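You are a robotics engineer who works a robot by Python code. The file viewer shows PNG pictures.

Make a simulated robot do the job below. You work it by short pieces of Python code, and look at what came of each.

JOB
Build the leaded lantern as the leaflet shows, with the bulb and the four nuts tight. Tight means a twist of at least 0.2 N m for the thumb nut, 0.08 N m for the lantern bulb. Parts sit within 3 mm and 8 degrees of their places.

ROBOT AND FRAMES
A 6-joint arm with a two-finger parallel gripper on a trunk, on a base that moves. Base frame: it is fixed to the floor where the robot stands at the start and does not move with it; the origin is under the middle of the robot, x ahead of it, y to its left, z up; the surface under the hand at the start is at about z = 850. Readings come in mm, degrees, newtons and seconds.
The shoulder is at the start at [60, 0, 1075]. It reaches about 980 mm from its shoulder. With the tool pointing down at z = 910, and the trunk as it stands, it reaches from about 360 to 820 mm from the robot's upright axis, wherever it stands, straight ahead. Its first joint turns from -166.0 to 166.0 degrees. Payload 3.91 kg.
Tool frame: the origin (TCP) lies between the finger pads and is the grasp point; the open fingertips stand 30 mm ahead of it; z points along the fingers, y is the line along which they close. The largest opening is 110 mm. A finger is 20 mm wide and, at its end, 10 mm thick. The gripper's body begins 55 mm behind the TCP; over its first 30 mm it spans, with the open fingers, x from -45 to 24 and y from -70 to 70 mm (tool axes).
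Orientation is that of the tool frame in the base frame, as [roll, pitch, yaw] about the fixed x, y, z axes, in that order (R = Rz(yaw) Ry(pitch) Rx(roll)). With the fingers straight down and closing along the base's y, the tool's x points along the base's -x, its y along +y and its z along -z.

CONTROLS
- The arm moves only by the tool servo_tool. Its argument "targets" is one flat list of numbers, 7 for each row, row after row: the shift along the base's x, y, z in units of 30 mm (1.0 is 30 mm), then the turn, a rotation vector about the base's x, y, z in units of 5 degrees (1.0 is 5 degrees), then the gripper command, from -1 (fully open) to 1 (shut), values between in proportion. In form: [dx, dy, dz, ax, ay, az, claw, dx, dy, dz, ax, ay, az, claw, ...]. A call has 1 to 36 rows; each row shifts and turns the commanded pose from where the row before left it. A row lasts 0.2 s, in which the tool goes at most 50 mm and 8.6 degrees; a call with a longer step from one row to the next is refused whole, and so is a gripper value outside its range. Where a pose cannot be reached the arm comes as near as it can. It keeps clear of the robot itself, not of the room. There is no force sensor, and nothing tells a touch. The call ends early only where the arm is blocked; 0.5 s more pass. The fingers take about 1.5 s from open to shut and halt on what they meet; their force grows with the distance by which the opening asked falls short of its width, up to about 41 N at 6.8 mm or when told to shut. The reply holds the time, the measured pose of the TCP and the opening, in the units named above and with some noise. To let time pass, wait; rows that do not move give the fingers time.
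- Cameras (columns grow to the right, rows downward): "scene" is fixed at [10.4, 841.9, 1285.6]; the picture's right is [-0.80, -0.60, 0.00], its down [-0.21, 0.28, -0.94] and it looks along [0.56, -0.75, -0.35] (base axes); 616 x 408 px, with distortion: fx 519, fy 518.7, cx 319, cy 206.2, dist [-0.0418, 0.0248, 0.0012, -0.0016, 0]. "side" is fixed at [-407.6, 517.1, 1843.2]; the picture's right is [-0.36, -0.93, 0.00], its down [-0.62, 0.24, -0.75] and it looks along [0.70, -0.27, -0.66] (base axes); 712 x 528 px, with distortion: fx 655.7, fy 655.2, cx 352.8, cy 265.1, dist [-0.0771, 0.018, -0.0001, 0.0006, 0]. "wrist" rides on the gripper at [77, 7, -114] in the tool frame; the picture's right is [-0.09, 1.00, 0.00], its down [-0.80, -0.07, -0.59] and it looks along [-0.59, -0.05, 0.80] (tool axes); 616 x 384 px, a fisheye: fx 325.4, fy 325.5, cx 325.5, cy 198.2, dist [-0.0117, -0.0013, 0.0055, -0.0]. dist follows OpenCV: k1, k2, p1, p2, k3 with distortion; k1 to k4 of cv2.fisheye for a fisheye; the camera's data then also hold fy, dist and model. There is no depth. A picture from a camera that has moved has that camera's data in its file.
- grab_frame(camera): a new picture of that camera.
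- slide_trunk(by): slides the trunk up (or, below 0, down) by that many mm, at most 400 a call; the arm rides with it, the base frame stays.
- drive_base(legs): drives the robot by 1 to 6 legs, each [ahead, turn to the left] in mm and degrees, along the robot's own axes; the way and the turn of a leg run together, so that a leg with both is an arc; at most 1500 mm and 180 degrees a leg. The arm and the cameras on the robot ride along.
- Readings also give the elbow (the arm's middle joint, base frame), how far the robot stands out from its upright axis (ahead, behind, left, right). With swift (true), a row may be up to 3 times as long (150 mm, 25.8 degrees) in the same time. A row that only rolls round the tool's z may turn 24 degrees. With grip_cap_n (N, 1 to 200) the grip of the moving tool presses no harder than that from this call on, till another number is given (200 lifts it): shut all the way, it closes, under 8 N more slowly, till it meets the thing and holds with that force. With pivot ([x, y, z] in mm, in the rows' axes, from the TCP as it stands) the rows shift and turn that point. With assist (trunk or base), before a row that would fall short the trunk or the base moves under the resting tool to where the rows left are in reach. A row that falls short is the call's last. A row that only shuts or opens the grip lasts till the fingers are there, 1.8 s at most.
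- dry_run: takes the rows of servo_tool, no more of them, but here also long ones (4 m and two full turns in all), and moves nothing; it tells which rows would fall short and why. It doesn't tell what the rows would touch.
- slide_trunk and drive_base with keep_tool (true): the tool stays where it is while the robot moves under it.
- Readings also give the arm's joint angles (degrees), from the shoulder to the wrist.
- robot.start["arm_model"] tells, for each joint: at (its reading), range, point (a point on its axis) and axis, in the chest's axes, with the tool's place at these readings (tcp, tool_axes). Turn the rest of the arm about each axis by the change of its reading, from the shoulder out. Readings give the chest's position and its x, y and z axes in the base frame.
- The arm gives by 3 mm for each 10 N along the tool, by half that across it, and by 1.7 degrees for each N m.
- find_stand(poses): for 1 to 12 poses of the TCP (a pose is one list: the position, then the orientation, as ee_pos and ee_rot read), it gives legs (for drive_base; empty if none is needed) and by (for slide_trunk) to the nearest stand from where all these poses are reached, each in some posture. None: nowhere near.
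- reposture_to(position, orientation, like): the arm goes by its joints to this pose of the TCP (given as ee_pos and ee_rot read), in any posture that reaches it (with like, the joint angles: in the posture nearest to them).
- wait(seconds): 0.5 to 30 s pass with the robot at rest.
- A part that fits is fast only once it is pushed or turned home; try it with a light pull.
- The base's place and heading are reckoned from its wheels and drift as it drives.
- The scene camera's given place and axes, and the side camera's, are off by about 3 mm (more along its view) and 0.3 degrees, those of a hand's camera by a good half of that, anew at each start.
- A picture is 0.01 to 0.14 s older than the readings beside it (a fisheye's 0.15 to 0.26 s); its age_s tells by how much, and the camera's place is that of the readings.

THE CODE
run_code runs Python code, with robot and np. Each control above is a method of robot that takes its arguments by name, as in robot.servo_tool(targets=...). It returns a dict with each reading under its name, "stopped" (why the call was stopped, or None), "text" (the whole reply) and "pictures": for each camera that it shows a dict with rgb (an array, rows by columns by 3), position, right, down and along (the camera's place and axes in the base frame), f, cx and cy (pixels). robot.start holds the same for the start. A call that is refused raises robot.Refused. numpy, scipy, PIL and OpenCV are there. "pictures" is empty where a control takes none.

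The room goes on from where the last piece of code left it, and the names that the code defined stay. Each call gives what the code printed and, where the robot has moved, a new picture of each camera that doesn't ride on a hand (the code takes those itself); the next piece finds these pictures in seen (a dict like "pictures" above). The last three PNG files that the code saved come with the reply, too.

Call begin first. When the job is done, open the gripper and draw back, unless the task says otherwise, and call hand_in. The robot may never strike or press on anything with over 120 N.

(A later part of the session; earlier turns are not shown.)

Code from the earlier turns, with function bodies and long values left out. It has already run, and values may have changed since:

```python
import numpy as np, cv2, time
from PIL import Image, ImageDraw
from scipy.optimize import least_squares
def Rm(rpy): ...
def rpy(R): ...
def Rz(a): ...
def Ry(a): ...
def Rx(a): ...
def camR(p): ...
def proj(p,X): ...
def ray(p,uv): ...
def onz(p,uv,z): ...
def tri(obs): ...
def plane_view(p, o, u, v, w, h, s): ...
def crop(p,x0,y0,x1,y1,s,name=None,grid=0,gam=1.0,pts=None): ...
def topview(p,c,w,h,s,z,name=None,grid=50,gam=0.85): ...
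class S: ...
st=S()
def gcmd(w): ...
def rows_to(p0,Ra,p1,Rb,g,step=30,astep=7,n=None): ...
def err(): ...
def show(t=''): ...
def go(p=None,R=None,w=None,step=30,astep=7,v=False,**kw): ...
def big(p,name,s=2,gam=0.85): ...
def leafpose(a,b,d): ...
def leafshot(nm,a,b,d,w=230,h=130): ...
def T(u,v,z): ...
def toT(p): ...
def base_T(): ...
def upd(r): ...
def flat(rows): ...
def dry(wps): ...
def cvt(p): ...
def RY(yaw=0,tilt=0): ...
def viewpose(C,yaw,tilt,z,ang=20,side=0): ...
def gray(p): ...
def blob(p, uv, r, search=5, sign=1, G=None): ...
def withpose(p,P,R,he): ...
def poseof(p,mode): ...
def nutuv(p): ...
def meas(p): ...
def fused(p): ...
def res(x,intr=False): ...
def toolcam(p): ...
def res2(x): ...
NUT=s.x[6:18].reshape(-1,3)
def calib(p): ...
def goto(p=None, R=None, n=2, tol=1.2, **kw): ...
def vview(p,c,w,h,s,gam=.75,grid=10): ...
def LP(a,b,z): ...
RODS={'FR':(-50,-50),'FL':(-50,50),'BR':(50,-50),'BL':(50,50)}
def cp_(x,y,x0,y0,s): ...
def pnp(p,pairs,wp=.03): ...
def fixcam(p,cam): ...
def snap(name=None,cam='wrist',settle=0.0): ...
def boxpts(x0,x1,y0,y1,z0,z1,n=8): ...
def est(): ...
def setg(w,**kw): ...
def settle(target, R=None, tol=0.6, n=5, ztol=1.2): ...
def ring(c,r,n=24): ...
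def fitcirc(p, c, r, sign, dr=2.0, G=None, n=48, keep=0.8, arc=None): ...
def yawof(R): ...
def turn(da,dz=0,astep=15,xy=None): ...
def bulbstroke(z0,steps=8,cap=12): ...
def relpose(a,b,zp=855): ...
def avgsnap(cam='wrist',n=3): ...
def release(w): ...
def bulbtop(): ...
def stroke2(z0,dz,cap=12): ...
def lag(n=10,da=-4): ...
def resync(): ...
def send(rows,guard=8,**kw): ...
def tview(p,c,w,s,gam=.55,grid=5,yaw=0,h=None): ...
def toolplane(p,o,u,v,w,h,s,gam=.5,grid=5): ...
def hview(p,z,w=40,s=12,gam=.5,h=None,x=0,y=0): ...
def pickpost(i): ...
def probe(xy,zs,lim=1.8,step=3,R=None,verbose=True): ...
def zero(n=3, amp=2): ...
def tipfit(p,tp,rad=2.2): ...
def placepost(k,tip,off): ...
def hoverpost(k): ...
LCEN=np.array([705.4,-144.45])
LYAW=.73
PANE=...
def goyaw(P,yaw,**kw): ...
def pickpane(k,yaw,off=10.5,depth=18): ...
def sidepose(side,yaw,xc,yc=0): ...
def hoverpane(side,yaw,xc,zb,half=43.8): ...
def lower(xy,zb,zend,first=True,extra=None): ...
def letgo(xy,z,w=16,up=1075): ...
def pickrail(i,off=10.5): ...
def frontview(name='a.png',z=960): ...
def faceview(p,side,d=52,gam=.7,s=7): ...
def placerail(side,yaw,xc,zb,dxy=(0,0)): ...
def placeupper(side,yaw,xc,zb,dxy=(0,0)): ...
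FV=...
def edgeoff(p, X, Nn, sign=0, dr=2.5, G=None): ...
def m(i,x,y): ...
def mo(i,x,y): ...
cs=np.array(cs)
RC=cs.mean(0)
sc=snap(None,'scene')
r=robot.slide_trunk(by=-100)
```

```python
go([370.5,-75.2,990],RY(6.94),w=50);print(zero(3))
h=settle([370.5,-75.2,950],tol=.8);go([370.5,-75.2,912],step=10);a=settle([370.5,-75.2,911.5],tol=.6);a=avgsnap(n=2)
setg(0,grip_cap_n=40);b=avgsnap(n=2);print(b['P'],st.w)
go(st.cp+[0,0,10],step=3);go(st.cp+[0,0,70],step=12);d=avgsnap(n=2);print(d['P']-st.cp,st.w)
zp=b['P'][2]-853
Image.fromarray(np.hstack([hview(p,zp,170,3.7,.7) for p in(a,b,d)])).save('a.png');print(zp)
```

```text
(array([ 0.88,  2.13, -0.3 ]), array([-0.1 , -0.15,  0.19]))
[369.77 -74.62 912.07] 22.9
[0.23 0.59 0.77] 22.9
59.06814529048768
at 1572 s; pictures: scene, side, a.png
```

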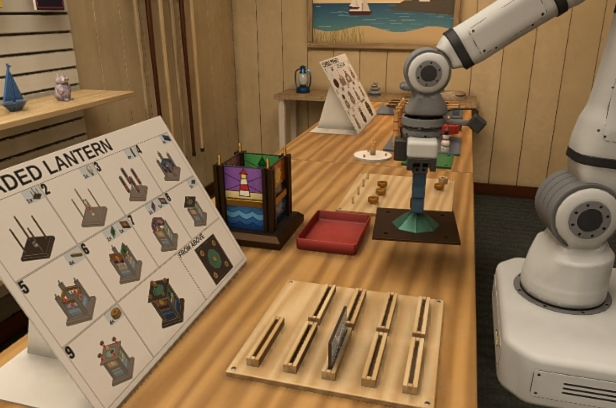

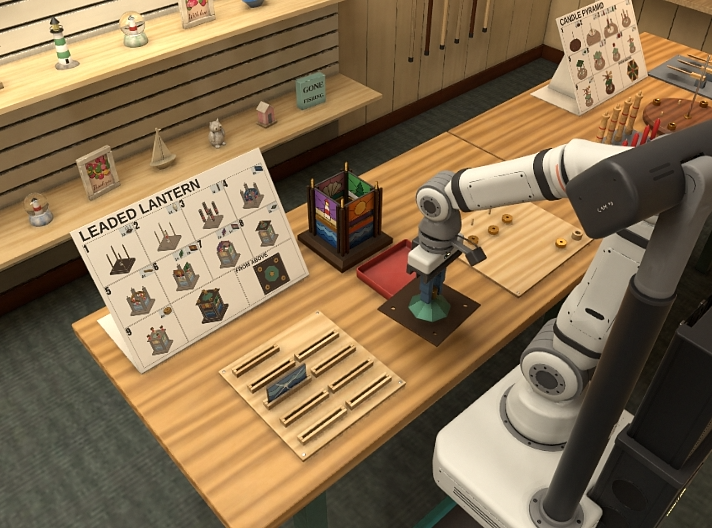

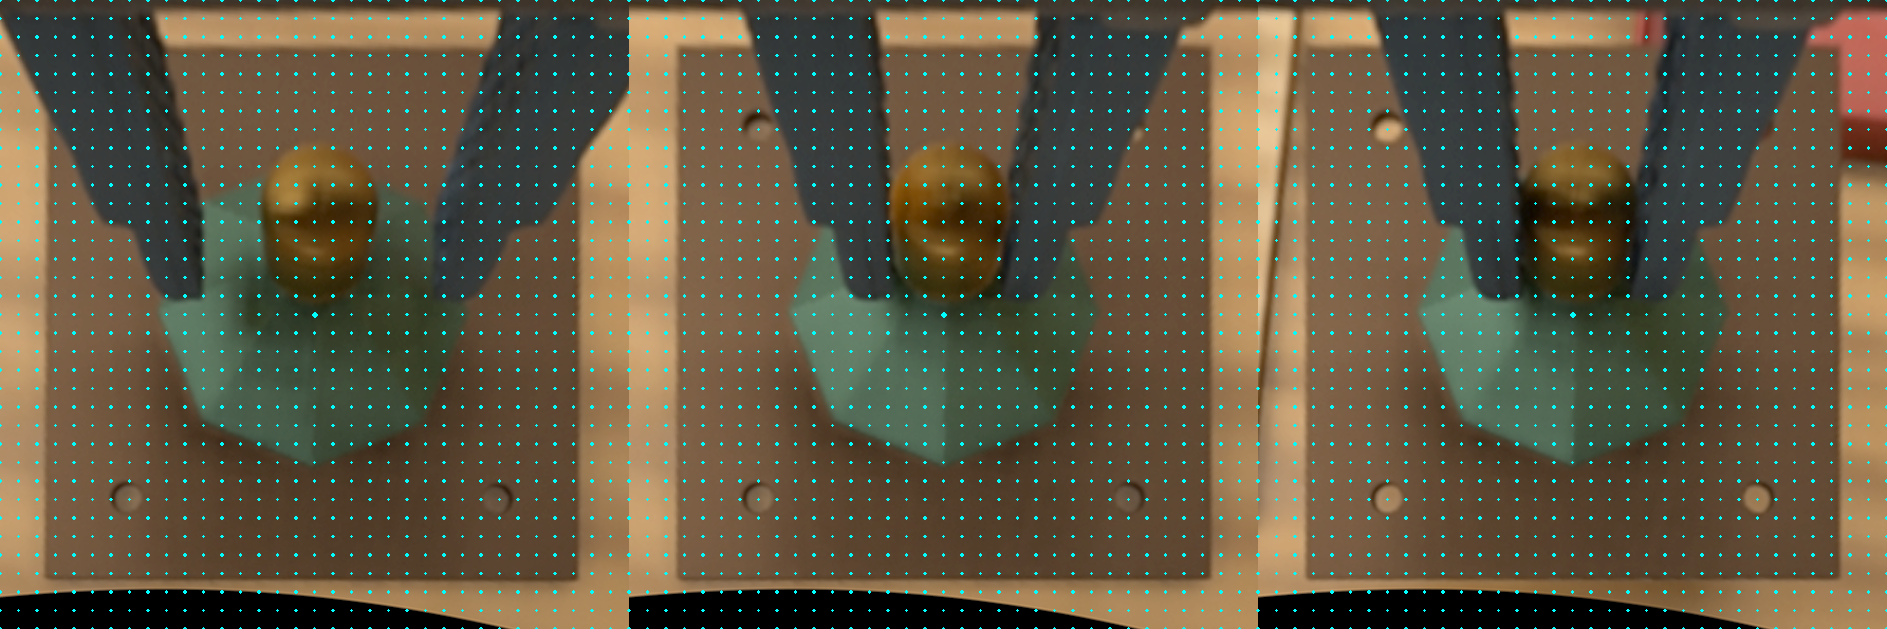

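```python
go([440,-90,1030],step=20);r=robot.slide_trunk(by=100);upd(r);resync();show()
def platefit(p,zp,x0=(-.5,0,0)):
    q=toolcam(p);x=np.array([*x0,72.0])
    for it in range(3):
        X=[];Nn=[]
        for n,ts in[((1,0),np.arange(-62,63,4)),((0,1),np.arange(-45,63,4)),((0,-1),np.arange(-45,63,4)),((-1,0),np.arange(-14,15,3))]:
            n=np.array([*n,0.]);t=np.array([-n[1],n[0],0])
            for s_ in ts:
                s2=s_ if n[0]!=0 else s_*(-n[1])
                X.append(n*x[3]+t*s2);Nn.append(n)
        X=np.array(X)@Rz(x[2]).T;Nn=np.array(Nn)@Rz(x[2]).T;X0=X.copy();X=X+[x[0],x[1],zp]
        o,pk,c=edgeoff(q,X,Nn);ok=pk>.3*np.median(pk)
        A=np.c_[Nn[:,0],Nn[:,1],np.radians(np.cross(X0,Nn)[:,2]),np.ones(len(X))]
        s=least_squares(lambda d:(A@d-o)[ok],np.zeros(4),loss='cauchy',f_scale=.15);x+=s.x
    return x,np.median(abs(s.fun))
print(platefit(d,59.1))
go([600,-144,1130],RY(LYAW),step=25);p=avgsnap(n=2);print(platefit(p,59.1))
xy=LCEN+[-.5,0]
go([*xy,1115],step=20);go([*xy,1092],step=8);print(zero(4));p=avgsnap(n=3);print(p['P'],platefit(p,59.1))
def holesview(p,name):
    Image.fromarray(np.hstack([hview(p,59.1,24,20,.7,x=x,y=y) for x,y in[(49.5,50),(49.5,-50),(-50.5,50)]])).save(name)
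holesview(p,'a.png');big(p,'b.png')
for k in RODS: print(k,p['R'].T@(LP(*RODS[k],1025)-p['P']))
```

```text
p [ 439.38  -90.3  1130.  ] e [-0.45 -0.29  0.19] a [ 0.06  0.01 -0.09] w 22.9 q [ -5  -6   0 125   0  62  -1] t 1576.0
(array([-0.73,  0.  ,  0.05, 72.27]), np.float64(0.046659805369879986))
(array([-0.6 ,  0.04,  0.02, 72.24]), np.float64(0.05389973758460567))
(array([ 0.14, -0.34, -0.53]), array([0.02, 0.42, 0.27]))
[ 704.01 -144.54 1092.61] (array([-0.75,  0.02,  0.1 , 72.23]), np.float64(0.07283463816542078))
FR [ 48.41 -50.39  67.41]
FL [48.88 49.61 67.75]
BR [-51.59 -49.91  67.47]
BL [-51.11  50.08  67.81]
at 1588 s; pictures: scene, side, a.png, b.png
```

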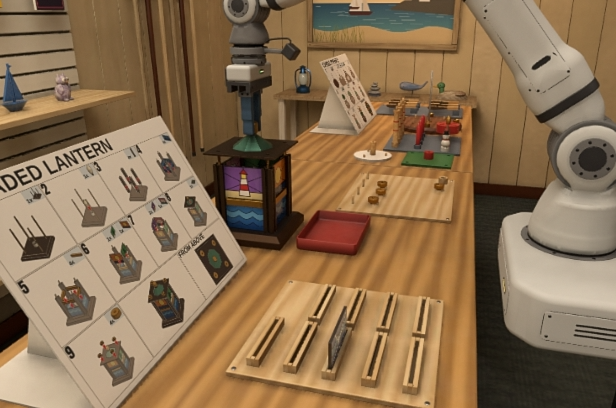

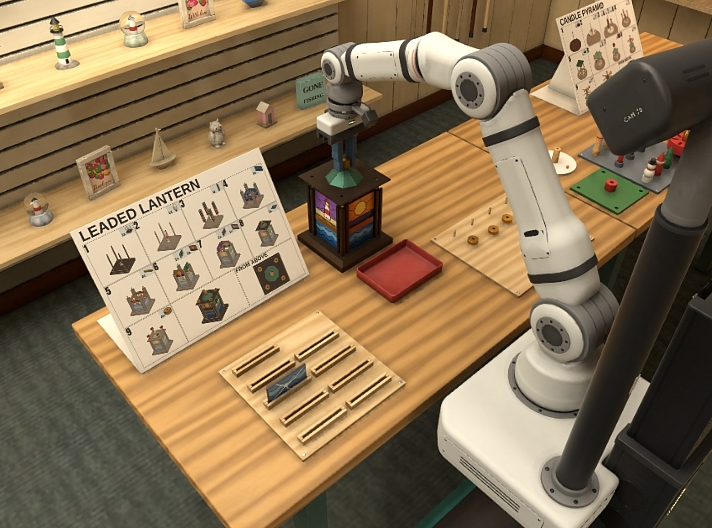

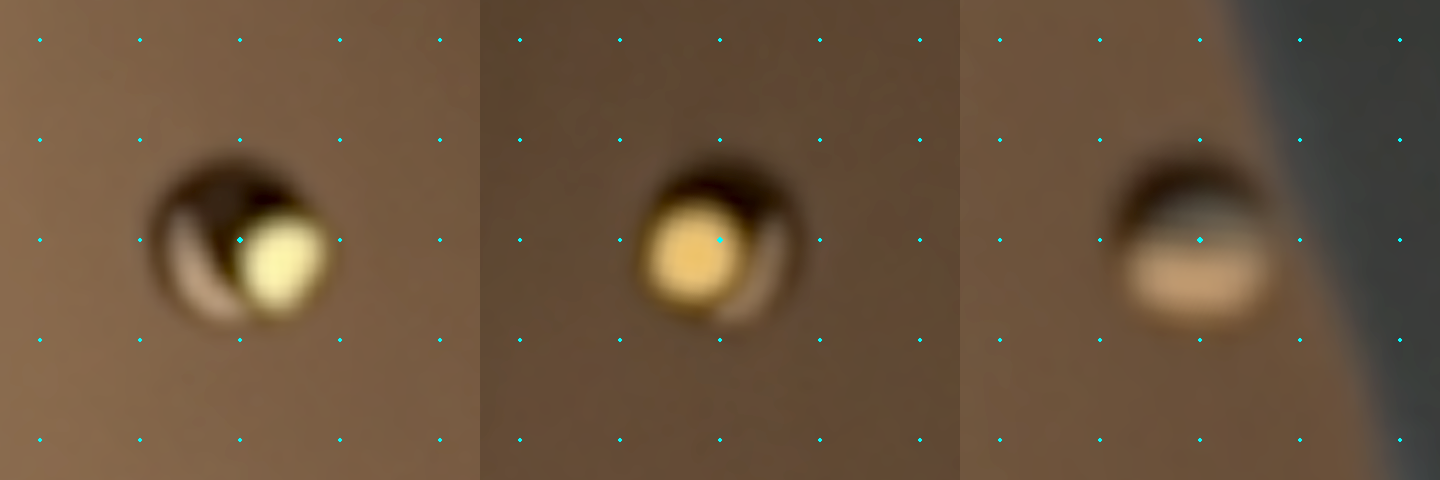

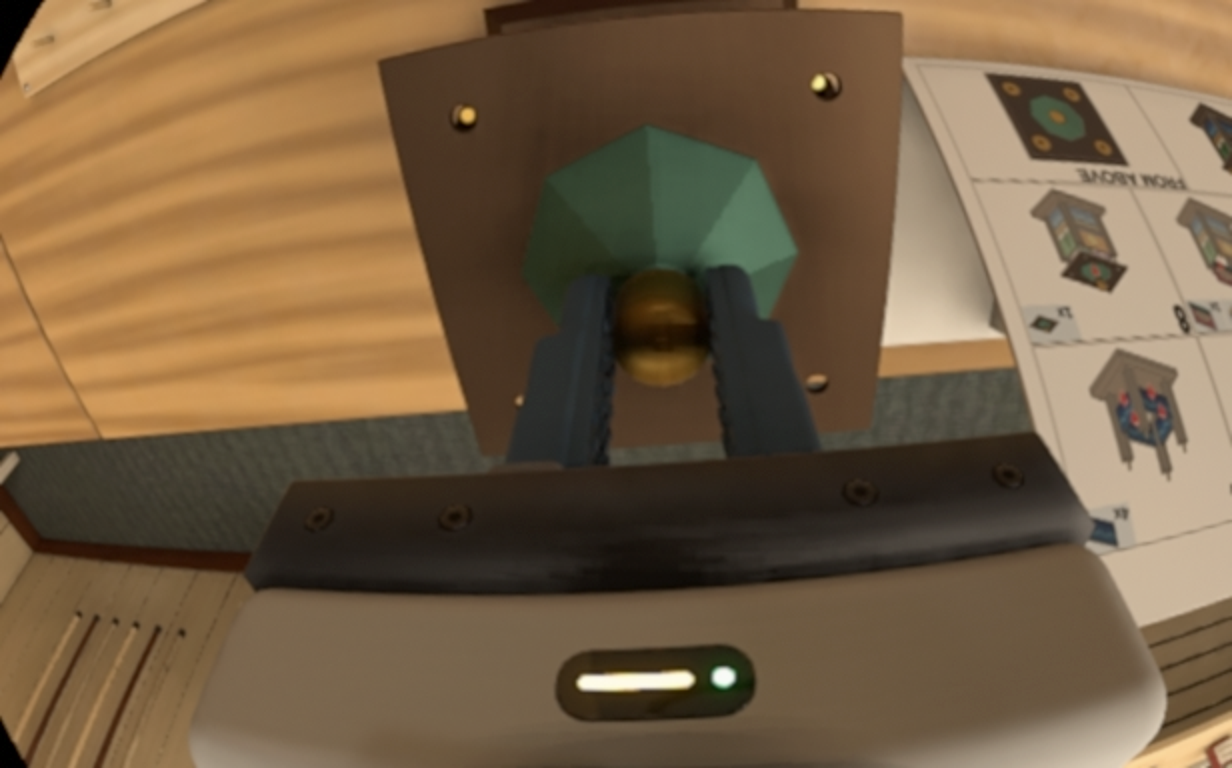

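```python
xy=[704.6,-144.8]
ok,p=probe(xy,[1088,1086,1084,1082,1080,1077,1074],lim=1.9,step=2);print(ok,platefit(p,59.1))
holesview(p,'a.png')
if ok:
    ok,p=probe(xy,[1071,1069,1067,1065,1063],lim=2.4,step=2);print(p['P'],platefit(p,59.1))
s2=snap(None,'scene');crop(s2,195,110,315,250,7,'b.png',0,.7)
```

```text
1088 [-0.35  0.47  0.15] [ 0.13 -0.01 -0.2 ] 22.9
1086 [-0.87  0.16 -0.56] [ 0.19 -0.   -0.25] 22.9
1084 [-0.51 -0.02 -0.1 ] [ 0.2  -0.01 -0.24] 22.9
1082 [-0.1  -0.2   0.49] [ 0.17  0.   -0.21] 22.9
1080 [-0.86  0.03 -0.65] [ 0.18 -0.02 -0.19] 22.9
1077 [-0.77  0.33  0.81] [ 0.19 -0.03 -0.26] 22.9
1074 [-0.08  0.9  -0.45] [ 0.13 -0.02 -0.21] 22.9
True (array([-1.5 ,  1.08, -0.09, 73.26]), np.float64(0.10010230232773229))
1071 [-0.39  1.65  0.15] [ 0.19 -0.02 -0.24] 22.9
1069 [-1.66  1.07  0.69] [ 0.05 -0.06 -0.12] 22.9
1067 [-1.69  1.13  2.66] [ 0.1  -0.02 -0.2 ] 22.9
[ 702.91 -143.67 1069.66] (array([-0.35,  0.08,  0.03, 72.3 ]), np.float64(0.11211503553111138))
at 1599 s; pictures: scene, side, a.png, b.png
```

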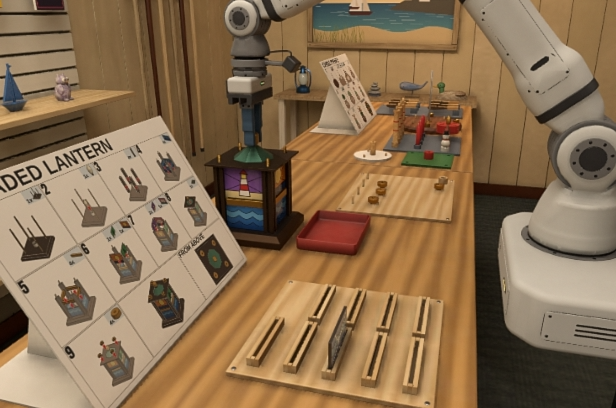

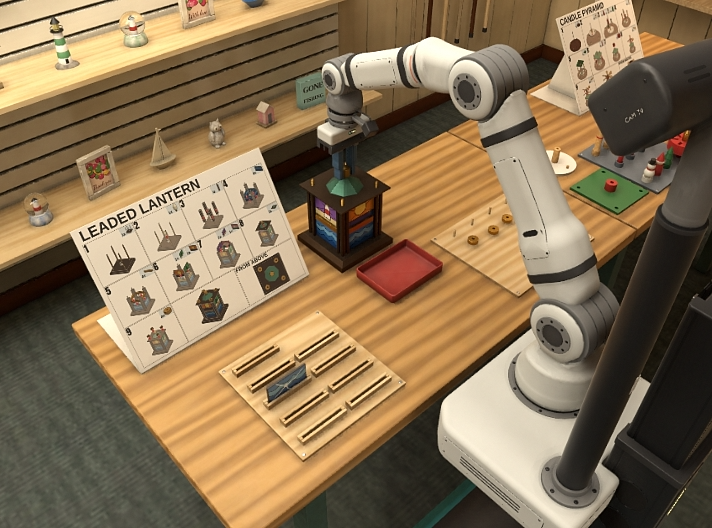

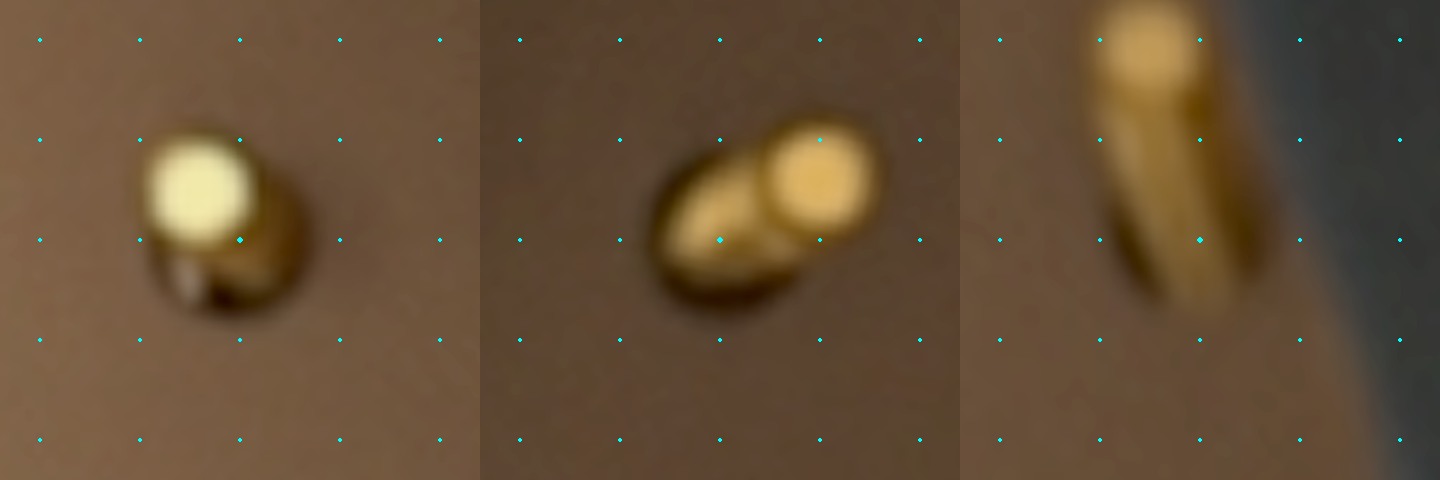

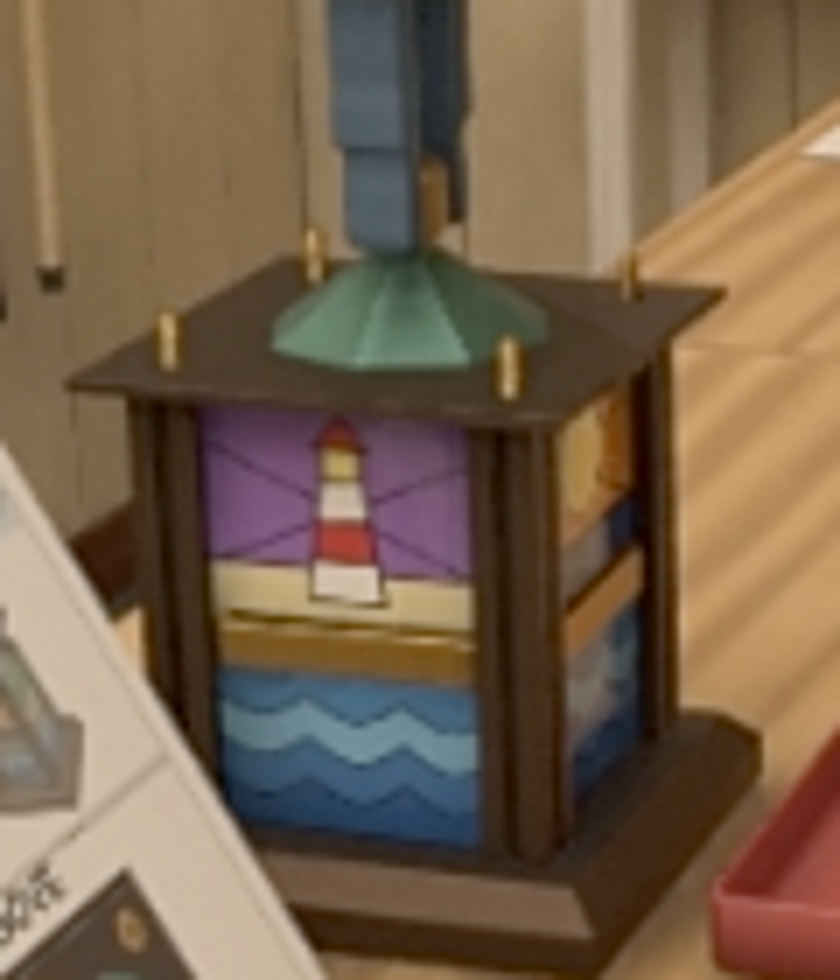

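```python
ok,p=probe(xy,[1065],lim=9);go([*xy,1069]);setg(44);go([*xy,1120],step=10);p=snap(settle=.5);big(p,'b.png')
go([560,-330,1110],RY(0),step=40,w=60,grip_cap_n=200)
print(dry([((470,-365,1000),RY(0,30)),((470,-365,915),RY(0,30))]))
go([470,-365,1000],RY(0,30));goto([470,-365,915],step=15);p=avgsnap(n=3);go([470,-365,1000])
Image.fromarray(np.hstack([vview(p,[497.5,-360.7,865],50,50,14,.8,5),np.array(crop(p,270,20,400,137,6,None,0,.8))[:700]])).save('a.png')
```

```text
1065 [-1.76  1.16  4.62] [ 0.11 -0.04 -0.2 ] 22.9
every row is in reach
at 1611 s; pictures: scene, side, b.png, a.png
```

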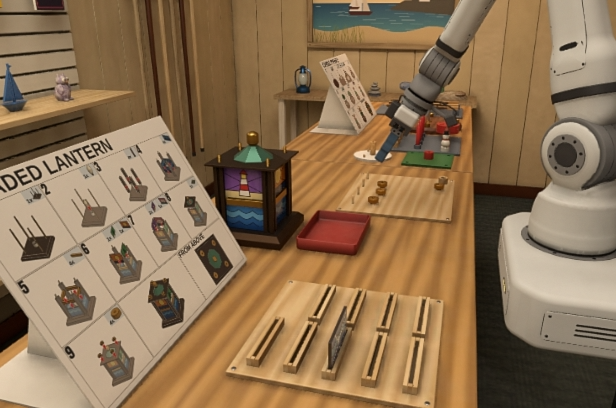

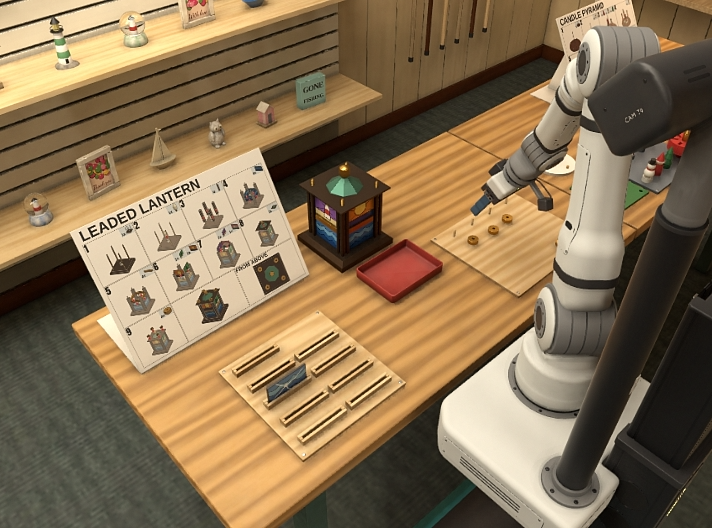

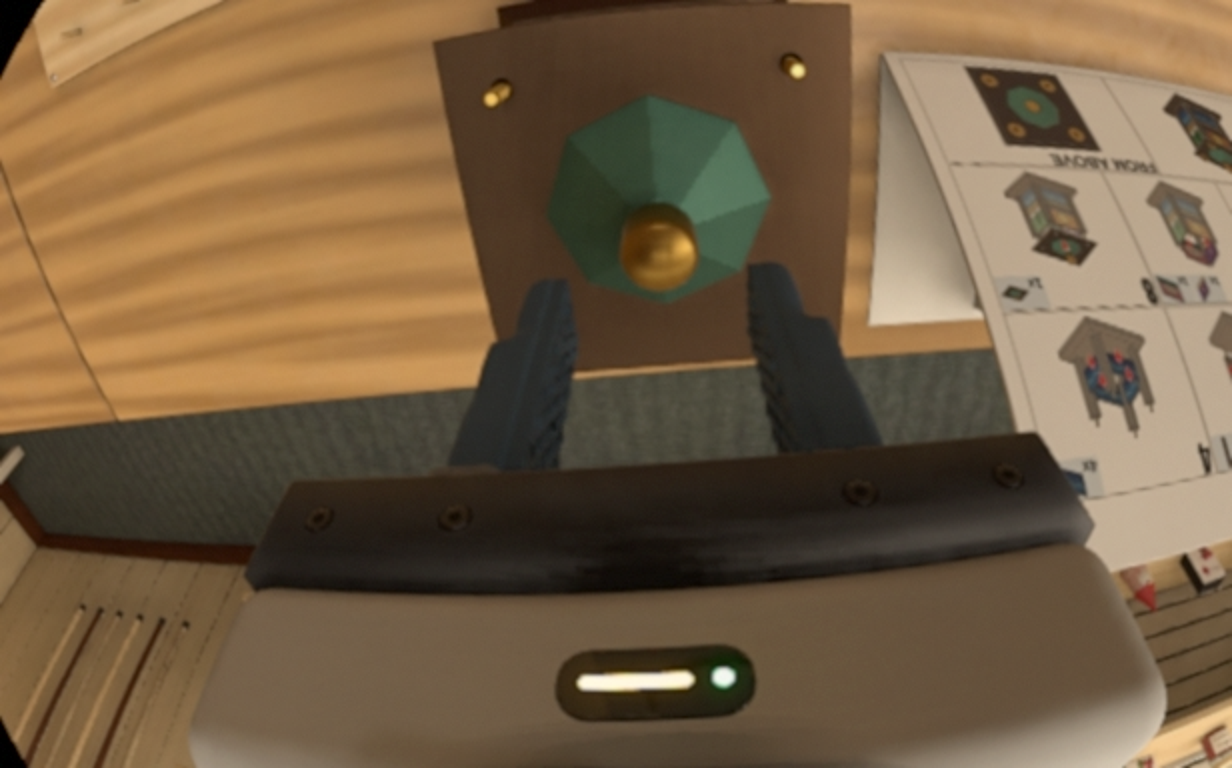

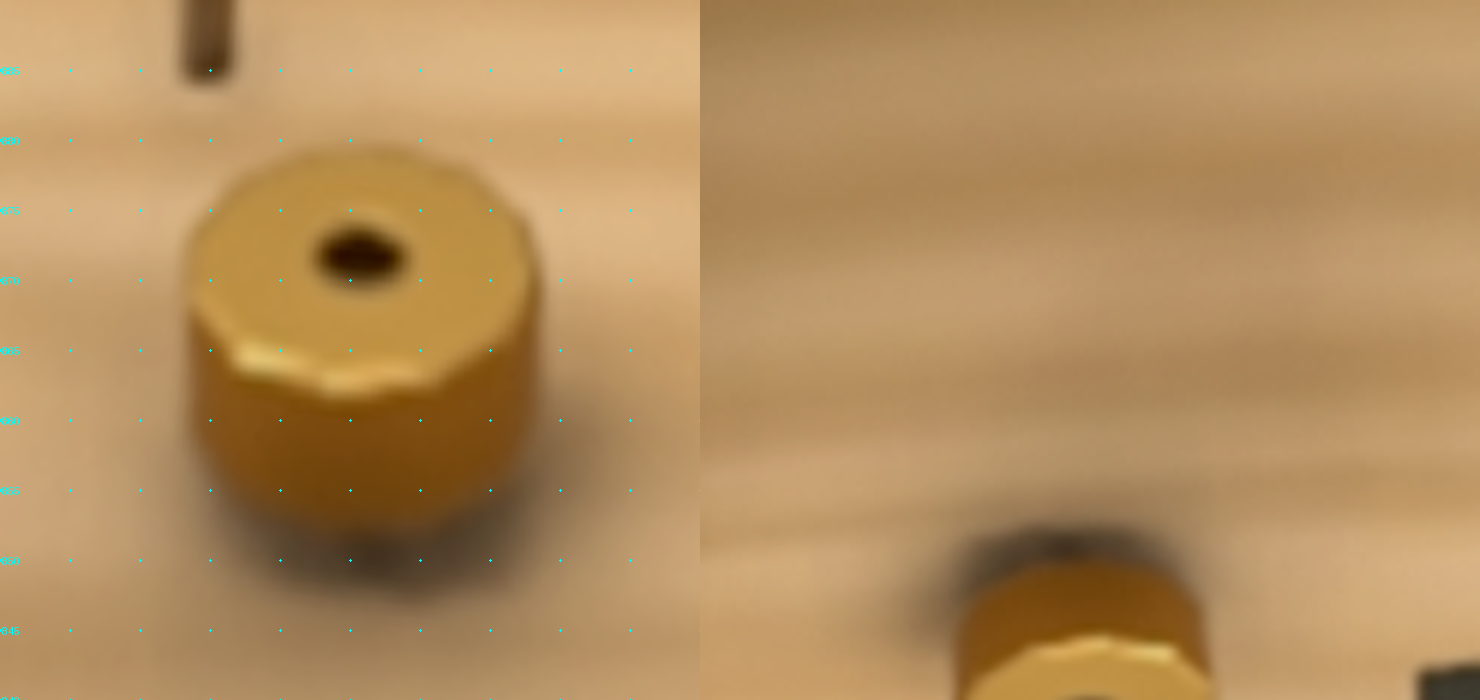

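```python
def nutfit(p,c):
    c=np.array(c,float);uv,k=blob(p,proj(p,c)[0],3.1*325/np.linalg.norm(c-p['position']),5);c=onz(p,uv,c[2])[0]
    d=c-p['position'];a0=np.arctan2(d[1],d[0]);a=a0+np.radians(np.arange(-90,90,2.))
    Nn=np.c_[np.cos(a),np.sin(a),0*a];o,pk,_=edgeoff(p,c+12.4*Nn,Nn,dr=1.6,G=p['rgb'][...,2])
    A=np.c_[np.ones(len(a)),np.cos(a),np.sin(a),np.cos(2*a),np.sin(2*a),np.cos(12*a),np.sin(12*a)]
    s=least_squares(lambda x:A@x-o,np.zeros(7),loss='soft_l1',f_scale=.1).x
    return c,np.degrees(np.arctan2(s[6],s[5]))/12,np.hypot(s[5],s[6])   # corner direction mod 30
def looknut(i):
    c=NUT[i].copy();go([st.cp[0],st.cp[1],max(st.cp[2],990)]);goyaw([c[0],c[1],990],0,w=44,step=40,grip_cap_n=200)
    ps=[]
    for d in[(20,0,905),(0,0,905)]:
        goto([c[0]+d[0],c[1]+d[1],d[2]],step=15);ps.append(avgsnap(n=2))
    f=[nutfit(p,c) for p in ps];print(f)
    Image.fromarray(np.hstack([tview(p,x[0],36,16,.9) for p,x in zip(ps,f)])).save('c.png')
    return f
go(R=RY(0));f=looknut(2)
```

```text
[(array([ 496.45, -360.82,  871.75]), np.float64(14.485672986460202), np.float64(0.07833294878307034)), (array([ 496.53, -361.12,  871.75]), np.float64(-10.268951168363005), np.float64(0.16731559137720012))]
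at 1618 s; pictures: scene, side, c.png
```

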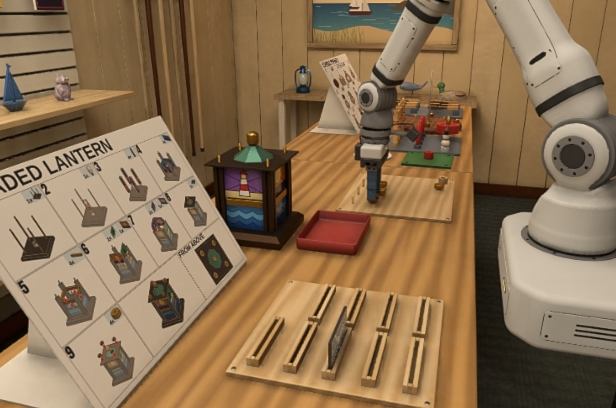

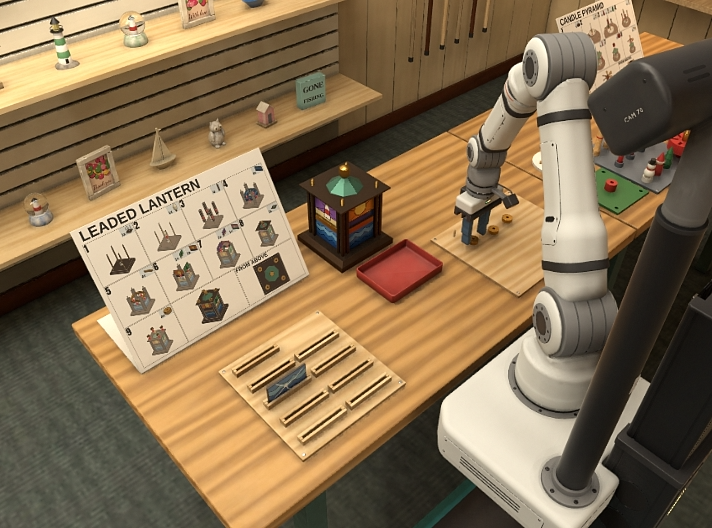

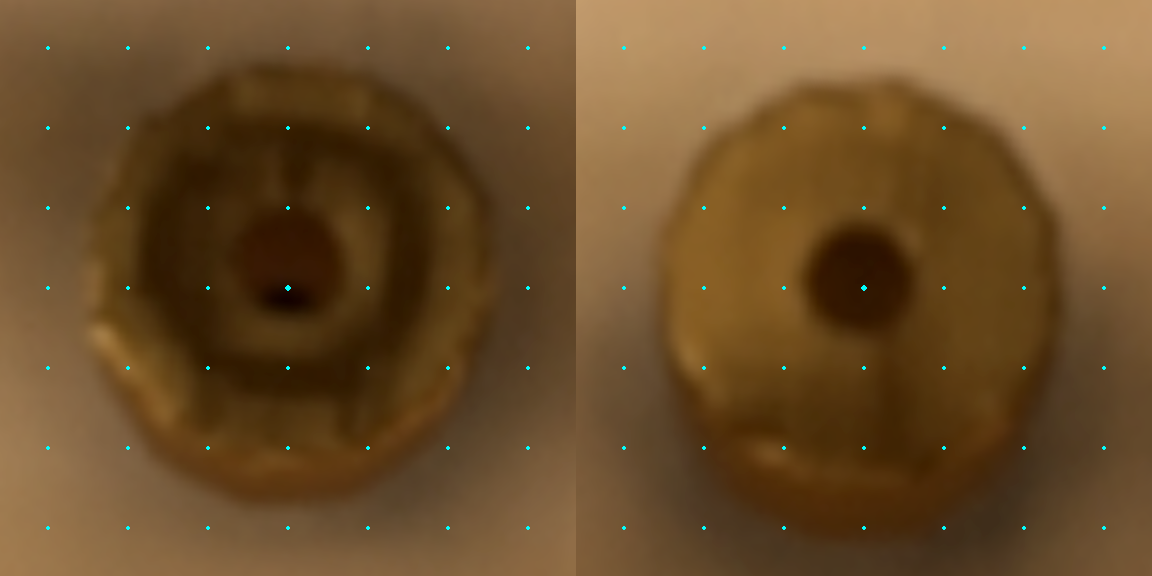

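```python
def holefit(p,c,r=3.3):
    G=np.log(gray(p)+5)*60
    return fitcirc(p,c,r,1,dr=1.6,G=G)
def picknut(i,yaw):
    c=NUT[i].copy()
    go([c[0],c[1],905],RY(yaw));print(zero(3));go([c[0],c[1],894],step=5);a=settle([c[0],c[1],891.3],tol=.6,ztol=.8);a=avgsnap(n=2)
    setg(0,grip_cap_n=25);b=avgsnap(n=2);print('grip',b['P'],st.w)
    go(st.cp+[0,0,10],step=3);go(st.cp+[0,0,70],step=15);d=avgsnap(n=2);zt=b['P'][2]-871.7
    f=[holefit(toolcam(p),[0,0,zt]) for p in(a,b,d)];print(f,st.w)
    Image.fromarray(np.hstack([hview(p,zt,36,16,.8) for p in(a,b,d)])).save('a.png')
    return f[2][0],d
NH,d=picknut(2,6)
go([480,-200,1100],RY(0),step=35);go([400,300,1170],RY(90),step=40);p5=snap(settle=.5);sc=avgsnap('scene',2)
Image.fromarray(vview(sc,p5['P']+[0,0,-25],60,40,16,.8,5)).save('b.png');print(p5['P'])
```

```text
(array([ 0.72, -0.31, -1.28]), array([ 0.22,  0.12, -0.13]))
grip [ 498.26 -360.68  891.14] 24.5
[(array([ 0.03,  0.24, 19.44]), np.float64(3.2128224482235868), np.float64(0.10880324353339338), np.float64(1.0)), (array([-0.05,  0.22, 19.44]), np.float64(3.25461539382266), np.float64(0.08501615493576387), np.float64(0.8333333333333334)), (array([ 0.19,  0.26, 19.44]), np.float64(3.5905922745394836), np.float64(0.10319026168789436), np.float64(0.6458333333333334))] 24.5
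[ 400.03  298.02 1169.87]
at 1642 s; pictures: scene, side, a.png, b.png
```

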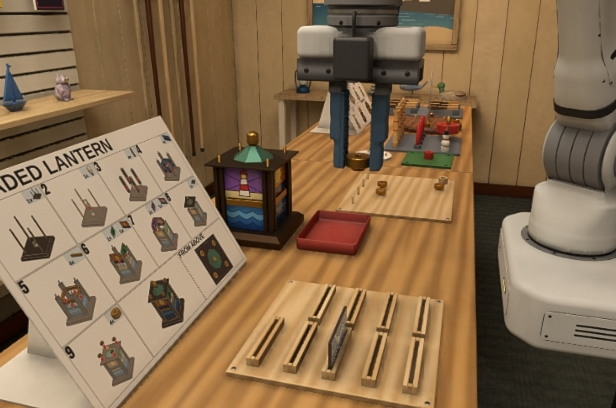

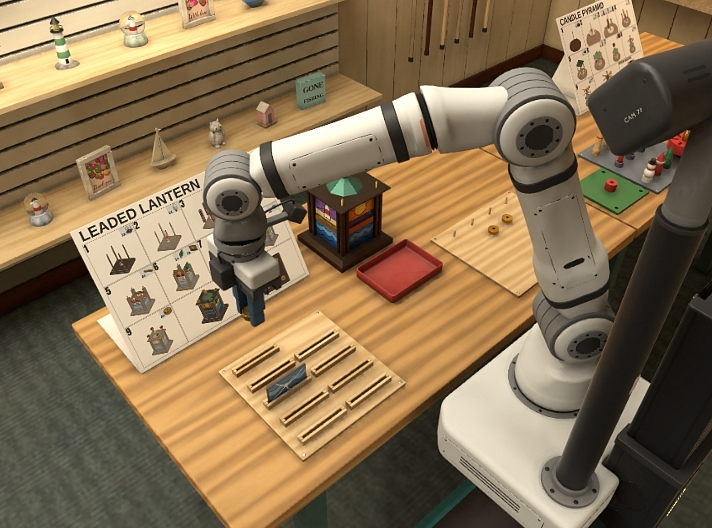

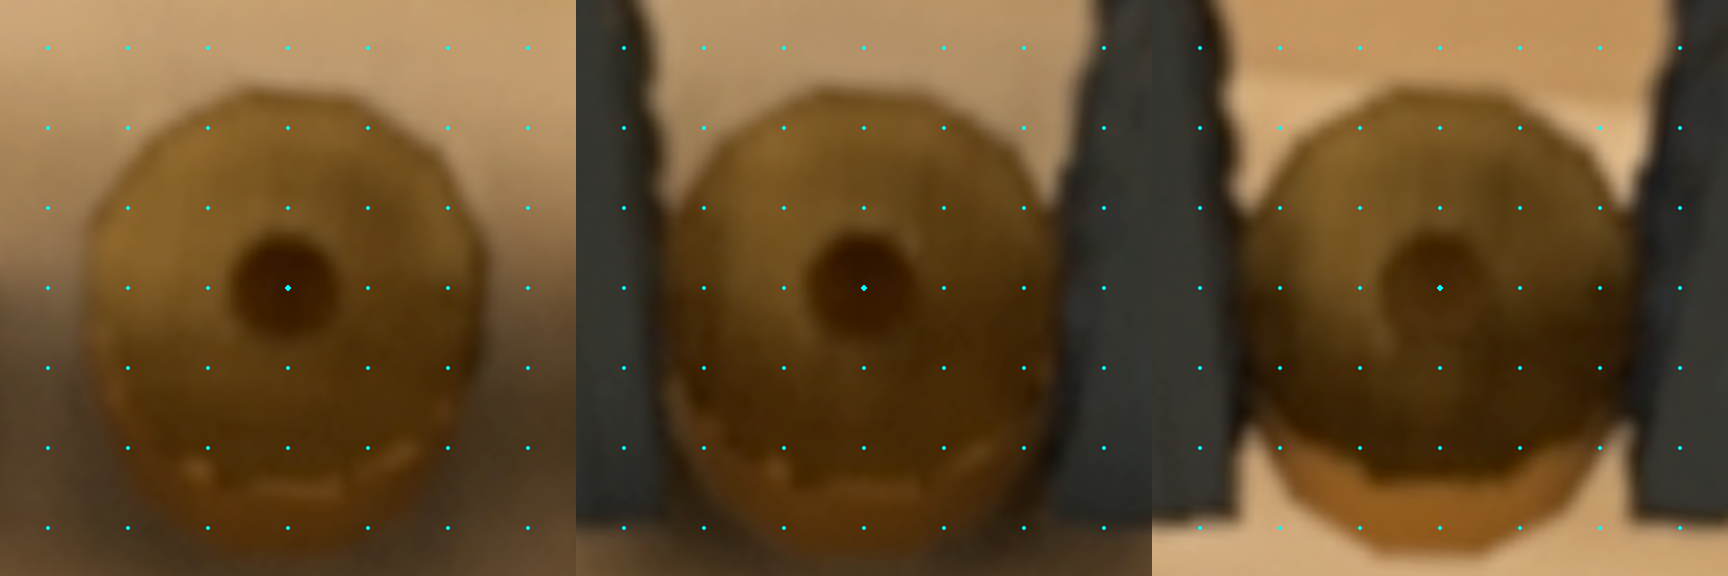

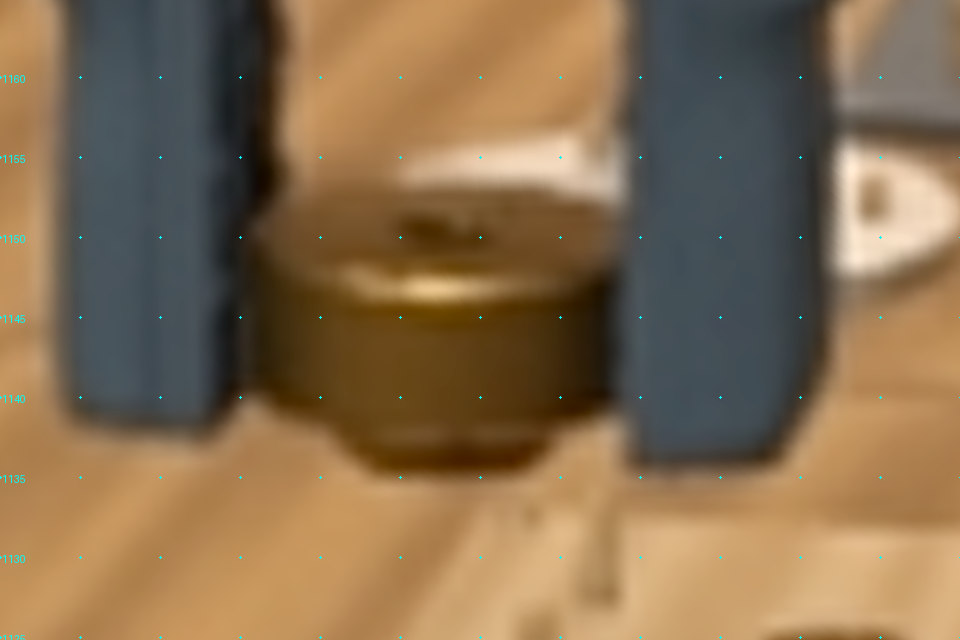

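```python
YS=155
def tipfit2(p,tp):
    # circle fit of the flat top against its chamfer, started from the blob
    x,v=tipfit(p,tp);return x,v
def hovernut(k):
    tp=LP(*RODS[k],1025);R=RY(YS)
    go([st.cp[0],st.cp[1],max(st.cp[2],1115)],step=30);goyaw([tp[0],tp[1],1115],YS,step=35)
    ps=[]
    for dx,dy,z in[(22,0,1075),(20,6,1075),(20,-6,1075),(26,0,1078)]:
        P=tp-R@np.array([dx,dy,0]);goto([P[0],P[1],z],step=15);ps.append(snap(settle=.5))
    f=[tipfit(p,tp) for p in ps];print(tp,f)
    Image.fromarray(np.hstack([tview(p,tp,20,20,.8) for p in ps])).save('c.png');big(ps[0],'b.png')
    return ps,f
go([500,50,1150],RY(100),step=40)
ps,f=hovernut('FR')
```

```text
[ 656.04 -195.08 1025.  ] [(array([ 658.16, -194.88, 1025.  ]), np.float32(15.885319)), (array([ 657.98, -195.24, 1025.  ]), np.float32(16.814255)), (array([ 658.06, -195.1 , 1025.  ]), np.float32(7.703458)), (array([ 656.82, -197.23, 1025.  ]), np.float32(6.8317323))]
at 1651 s; pictures: scene, side, c.png, b.png
```

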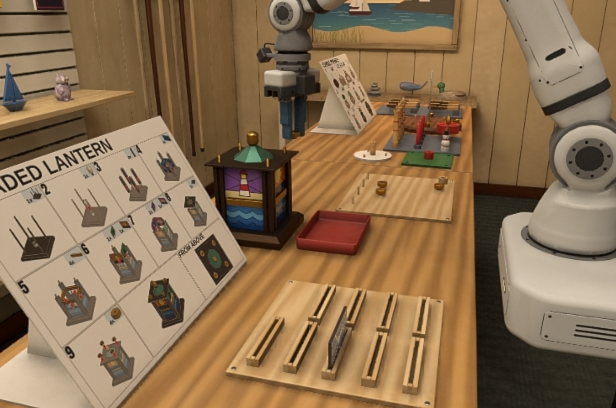

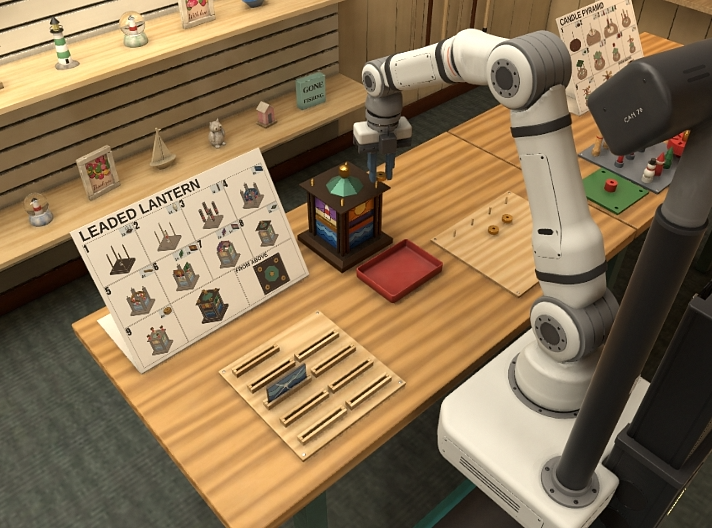

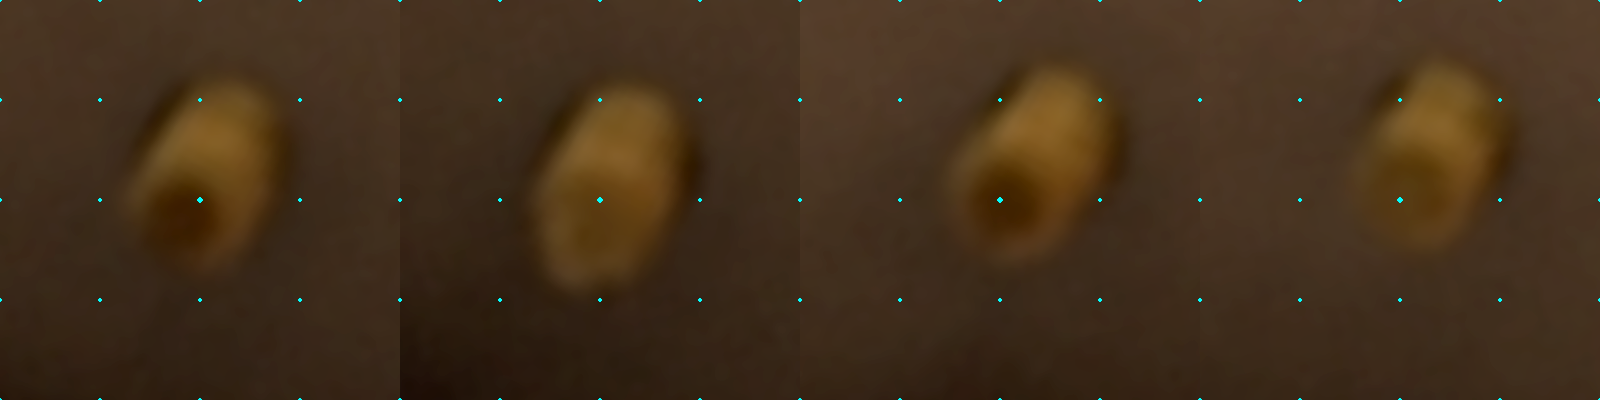

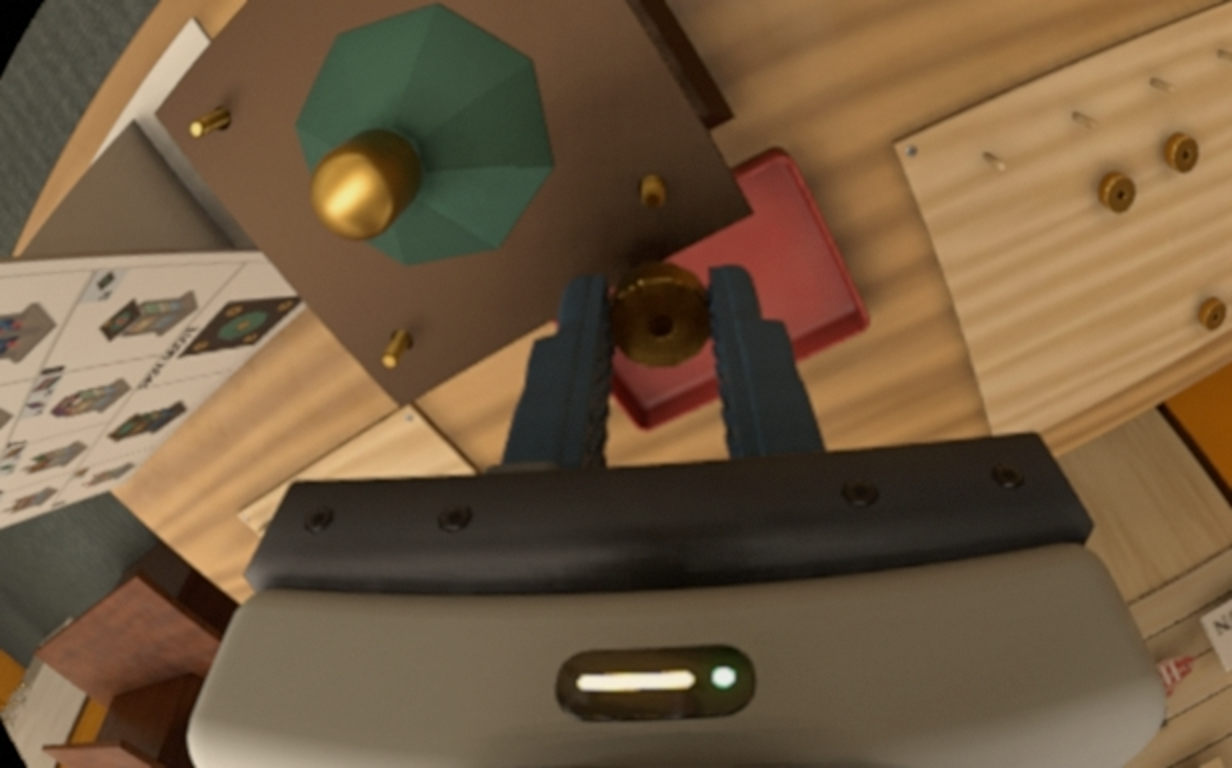

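```python
def startnut(tip,nh):
    R=RY(YS);xy=(np.r_[tip[:2],0]-R@np.r_[nh[:2],0])[:2]
    go([*xy,1075],R);go([*xy,1062.5],step=6);print(zero(5,1.5))
    ok,p=probe(xy,[1059.5,1058,1056.5,1055,1053.5,1052,1050.5,1049,1047.5],lim=1.9,step=2)
    print('stop at',p['P'],'nut bottom',p['P'][2]-33.3,holefit(toolcam(p),nh))
    s2=avgsnap('scene',2);c=proj(s2,np.r_[tip[:2],1025])[0].astype(int)
    Image.fromarray(np.hstack([hview(p,nh[2],40,16,.8),np.array(crop(s2,c[0]-16,c[1]-16,c[0]+16,c[1]+16,20,None,0,.7))])).save('a.png')
    return xy,p
NH[:2]=[.05,.24]
xy,p=startnut([655.8,-195.05],NH)
```

```text
(array([-0.09, -0.33,  0.7 ]), array([ 0.04,  0.1 , -0.07]))
1059.5 [-0.13 -0.07 -0.25] [ 0.03  0.15 -0.09] 24.5
1058 [ 0.25 -0.14 -0.25] [ 0.03  0.06 -0.08] 24.5
1056.5 [ 0.47 -0.53  0.4 ] [ 0.04  0.06 -0.08] 24.5
1055 [-0.08 -0.38 -0.54] [ 0.06  0.07 -0.13] 24.5
1053.5 [ 0.45 -0.81 -0.55] [ 0.    0.08 -0.05] 24.5
1052 [ 0.97 -0.41 -1.14] [ 0.04  0.09 -0.08] 24.5
1050.5 [ 0.98 -1.19 -0.76] [ 0.02  0.05 -0.07] 23.7
1049 [ 0.5  -1.04 -1.23] [-0.07 -0.02 -0.1 ] 23.7
1047.5 [ 0.56 -1.07  0.27] [-0.1  -0.08 -0.1 ] 23.7
stop at [ 656.42 -195.88 1047.77] nut bottom 1014.4696407296733 (array([-1.07, -0.2 , 19.44]), np.float64(3.0638408580144847), np.float64(0.16453291472273465), np.float64(1.0))
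at 1670 s; pictures: scene, side, a.png
```

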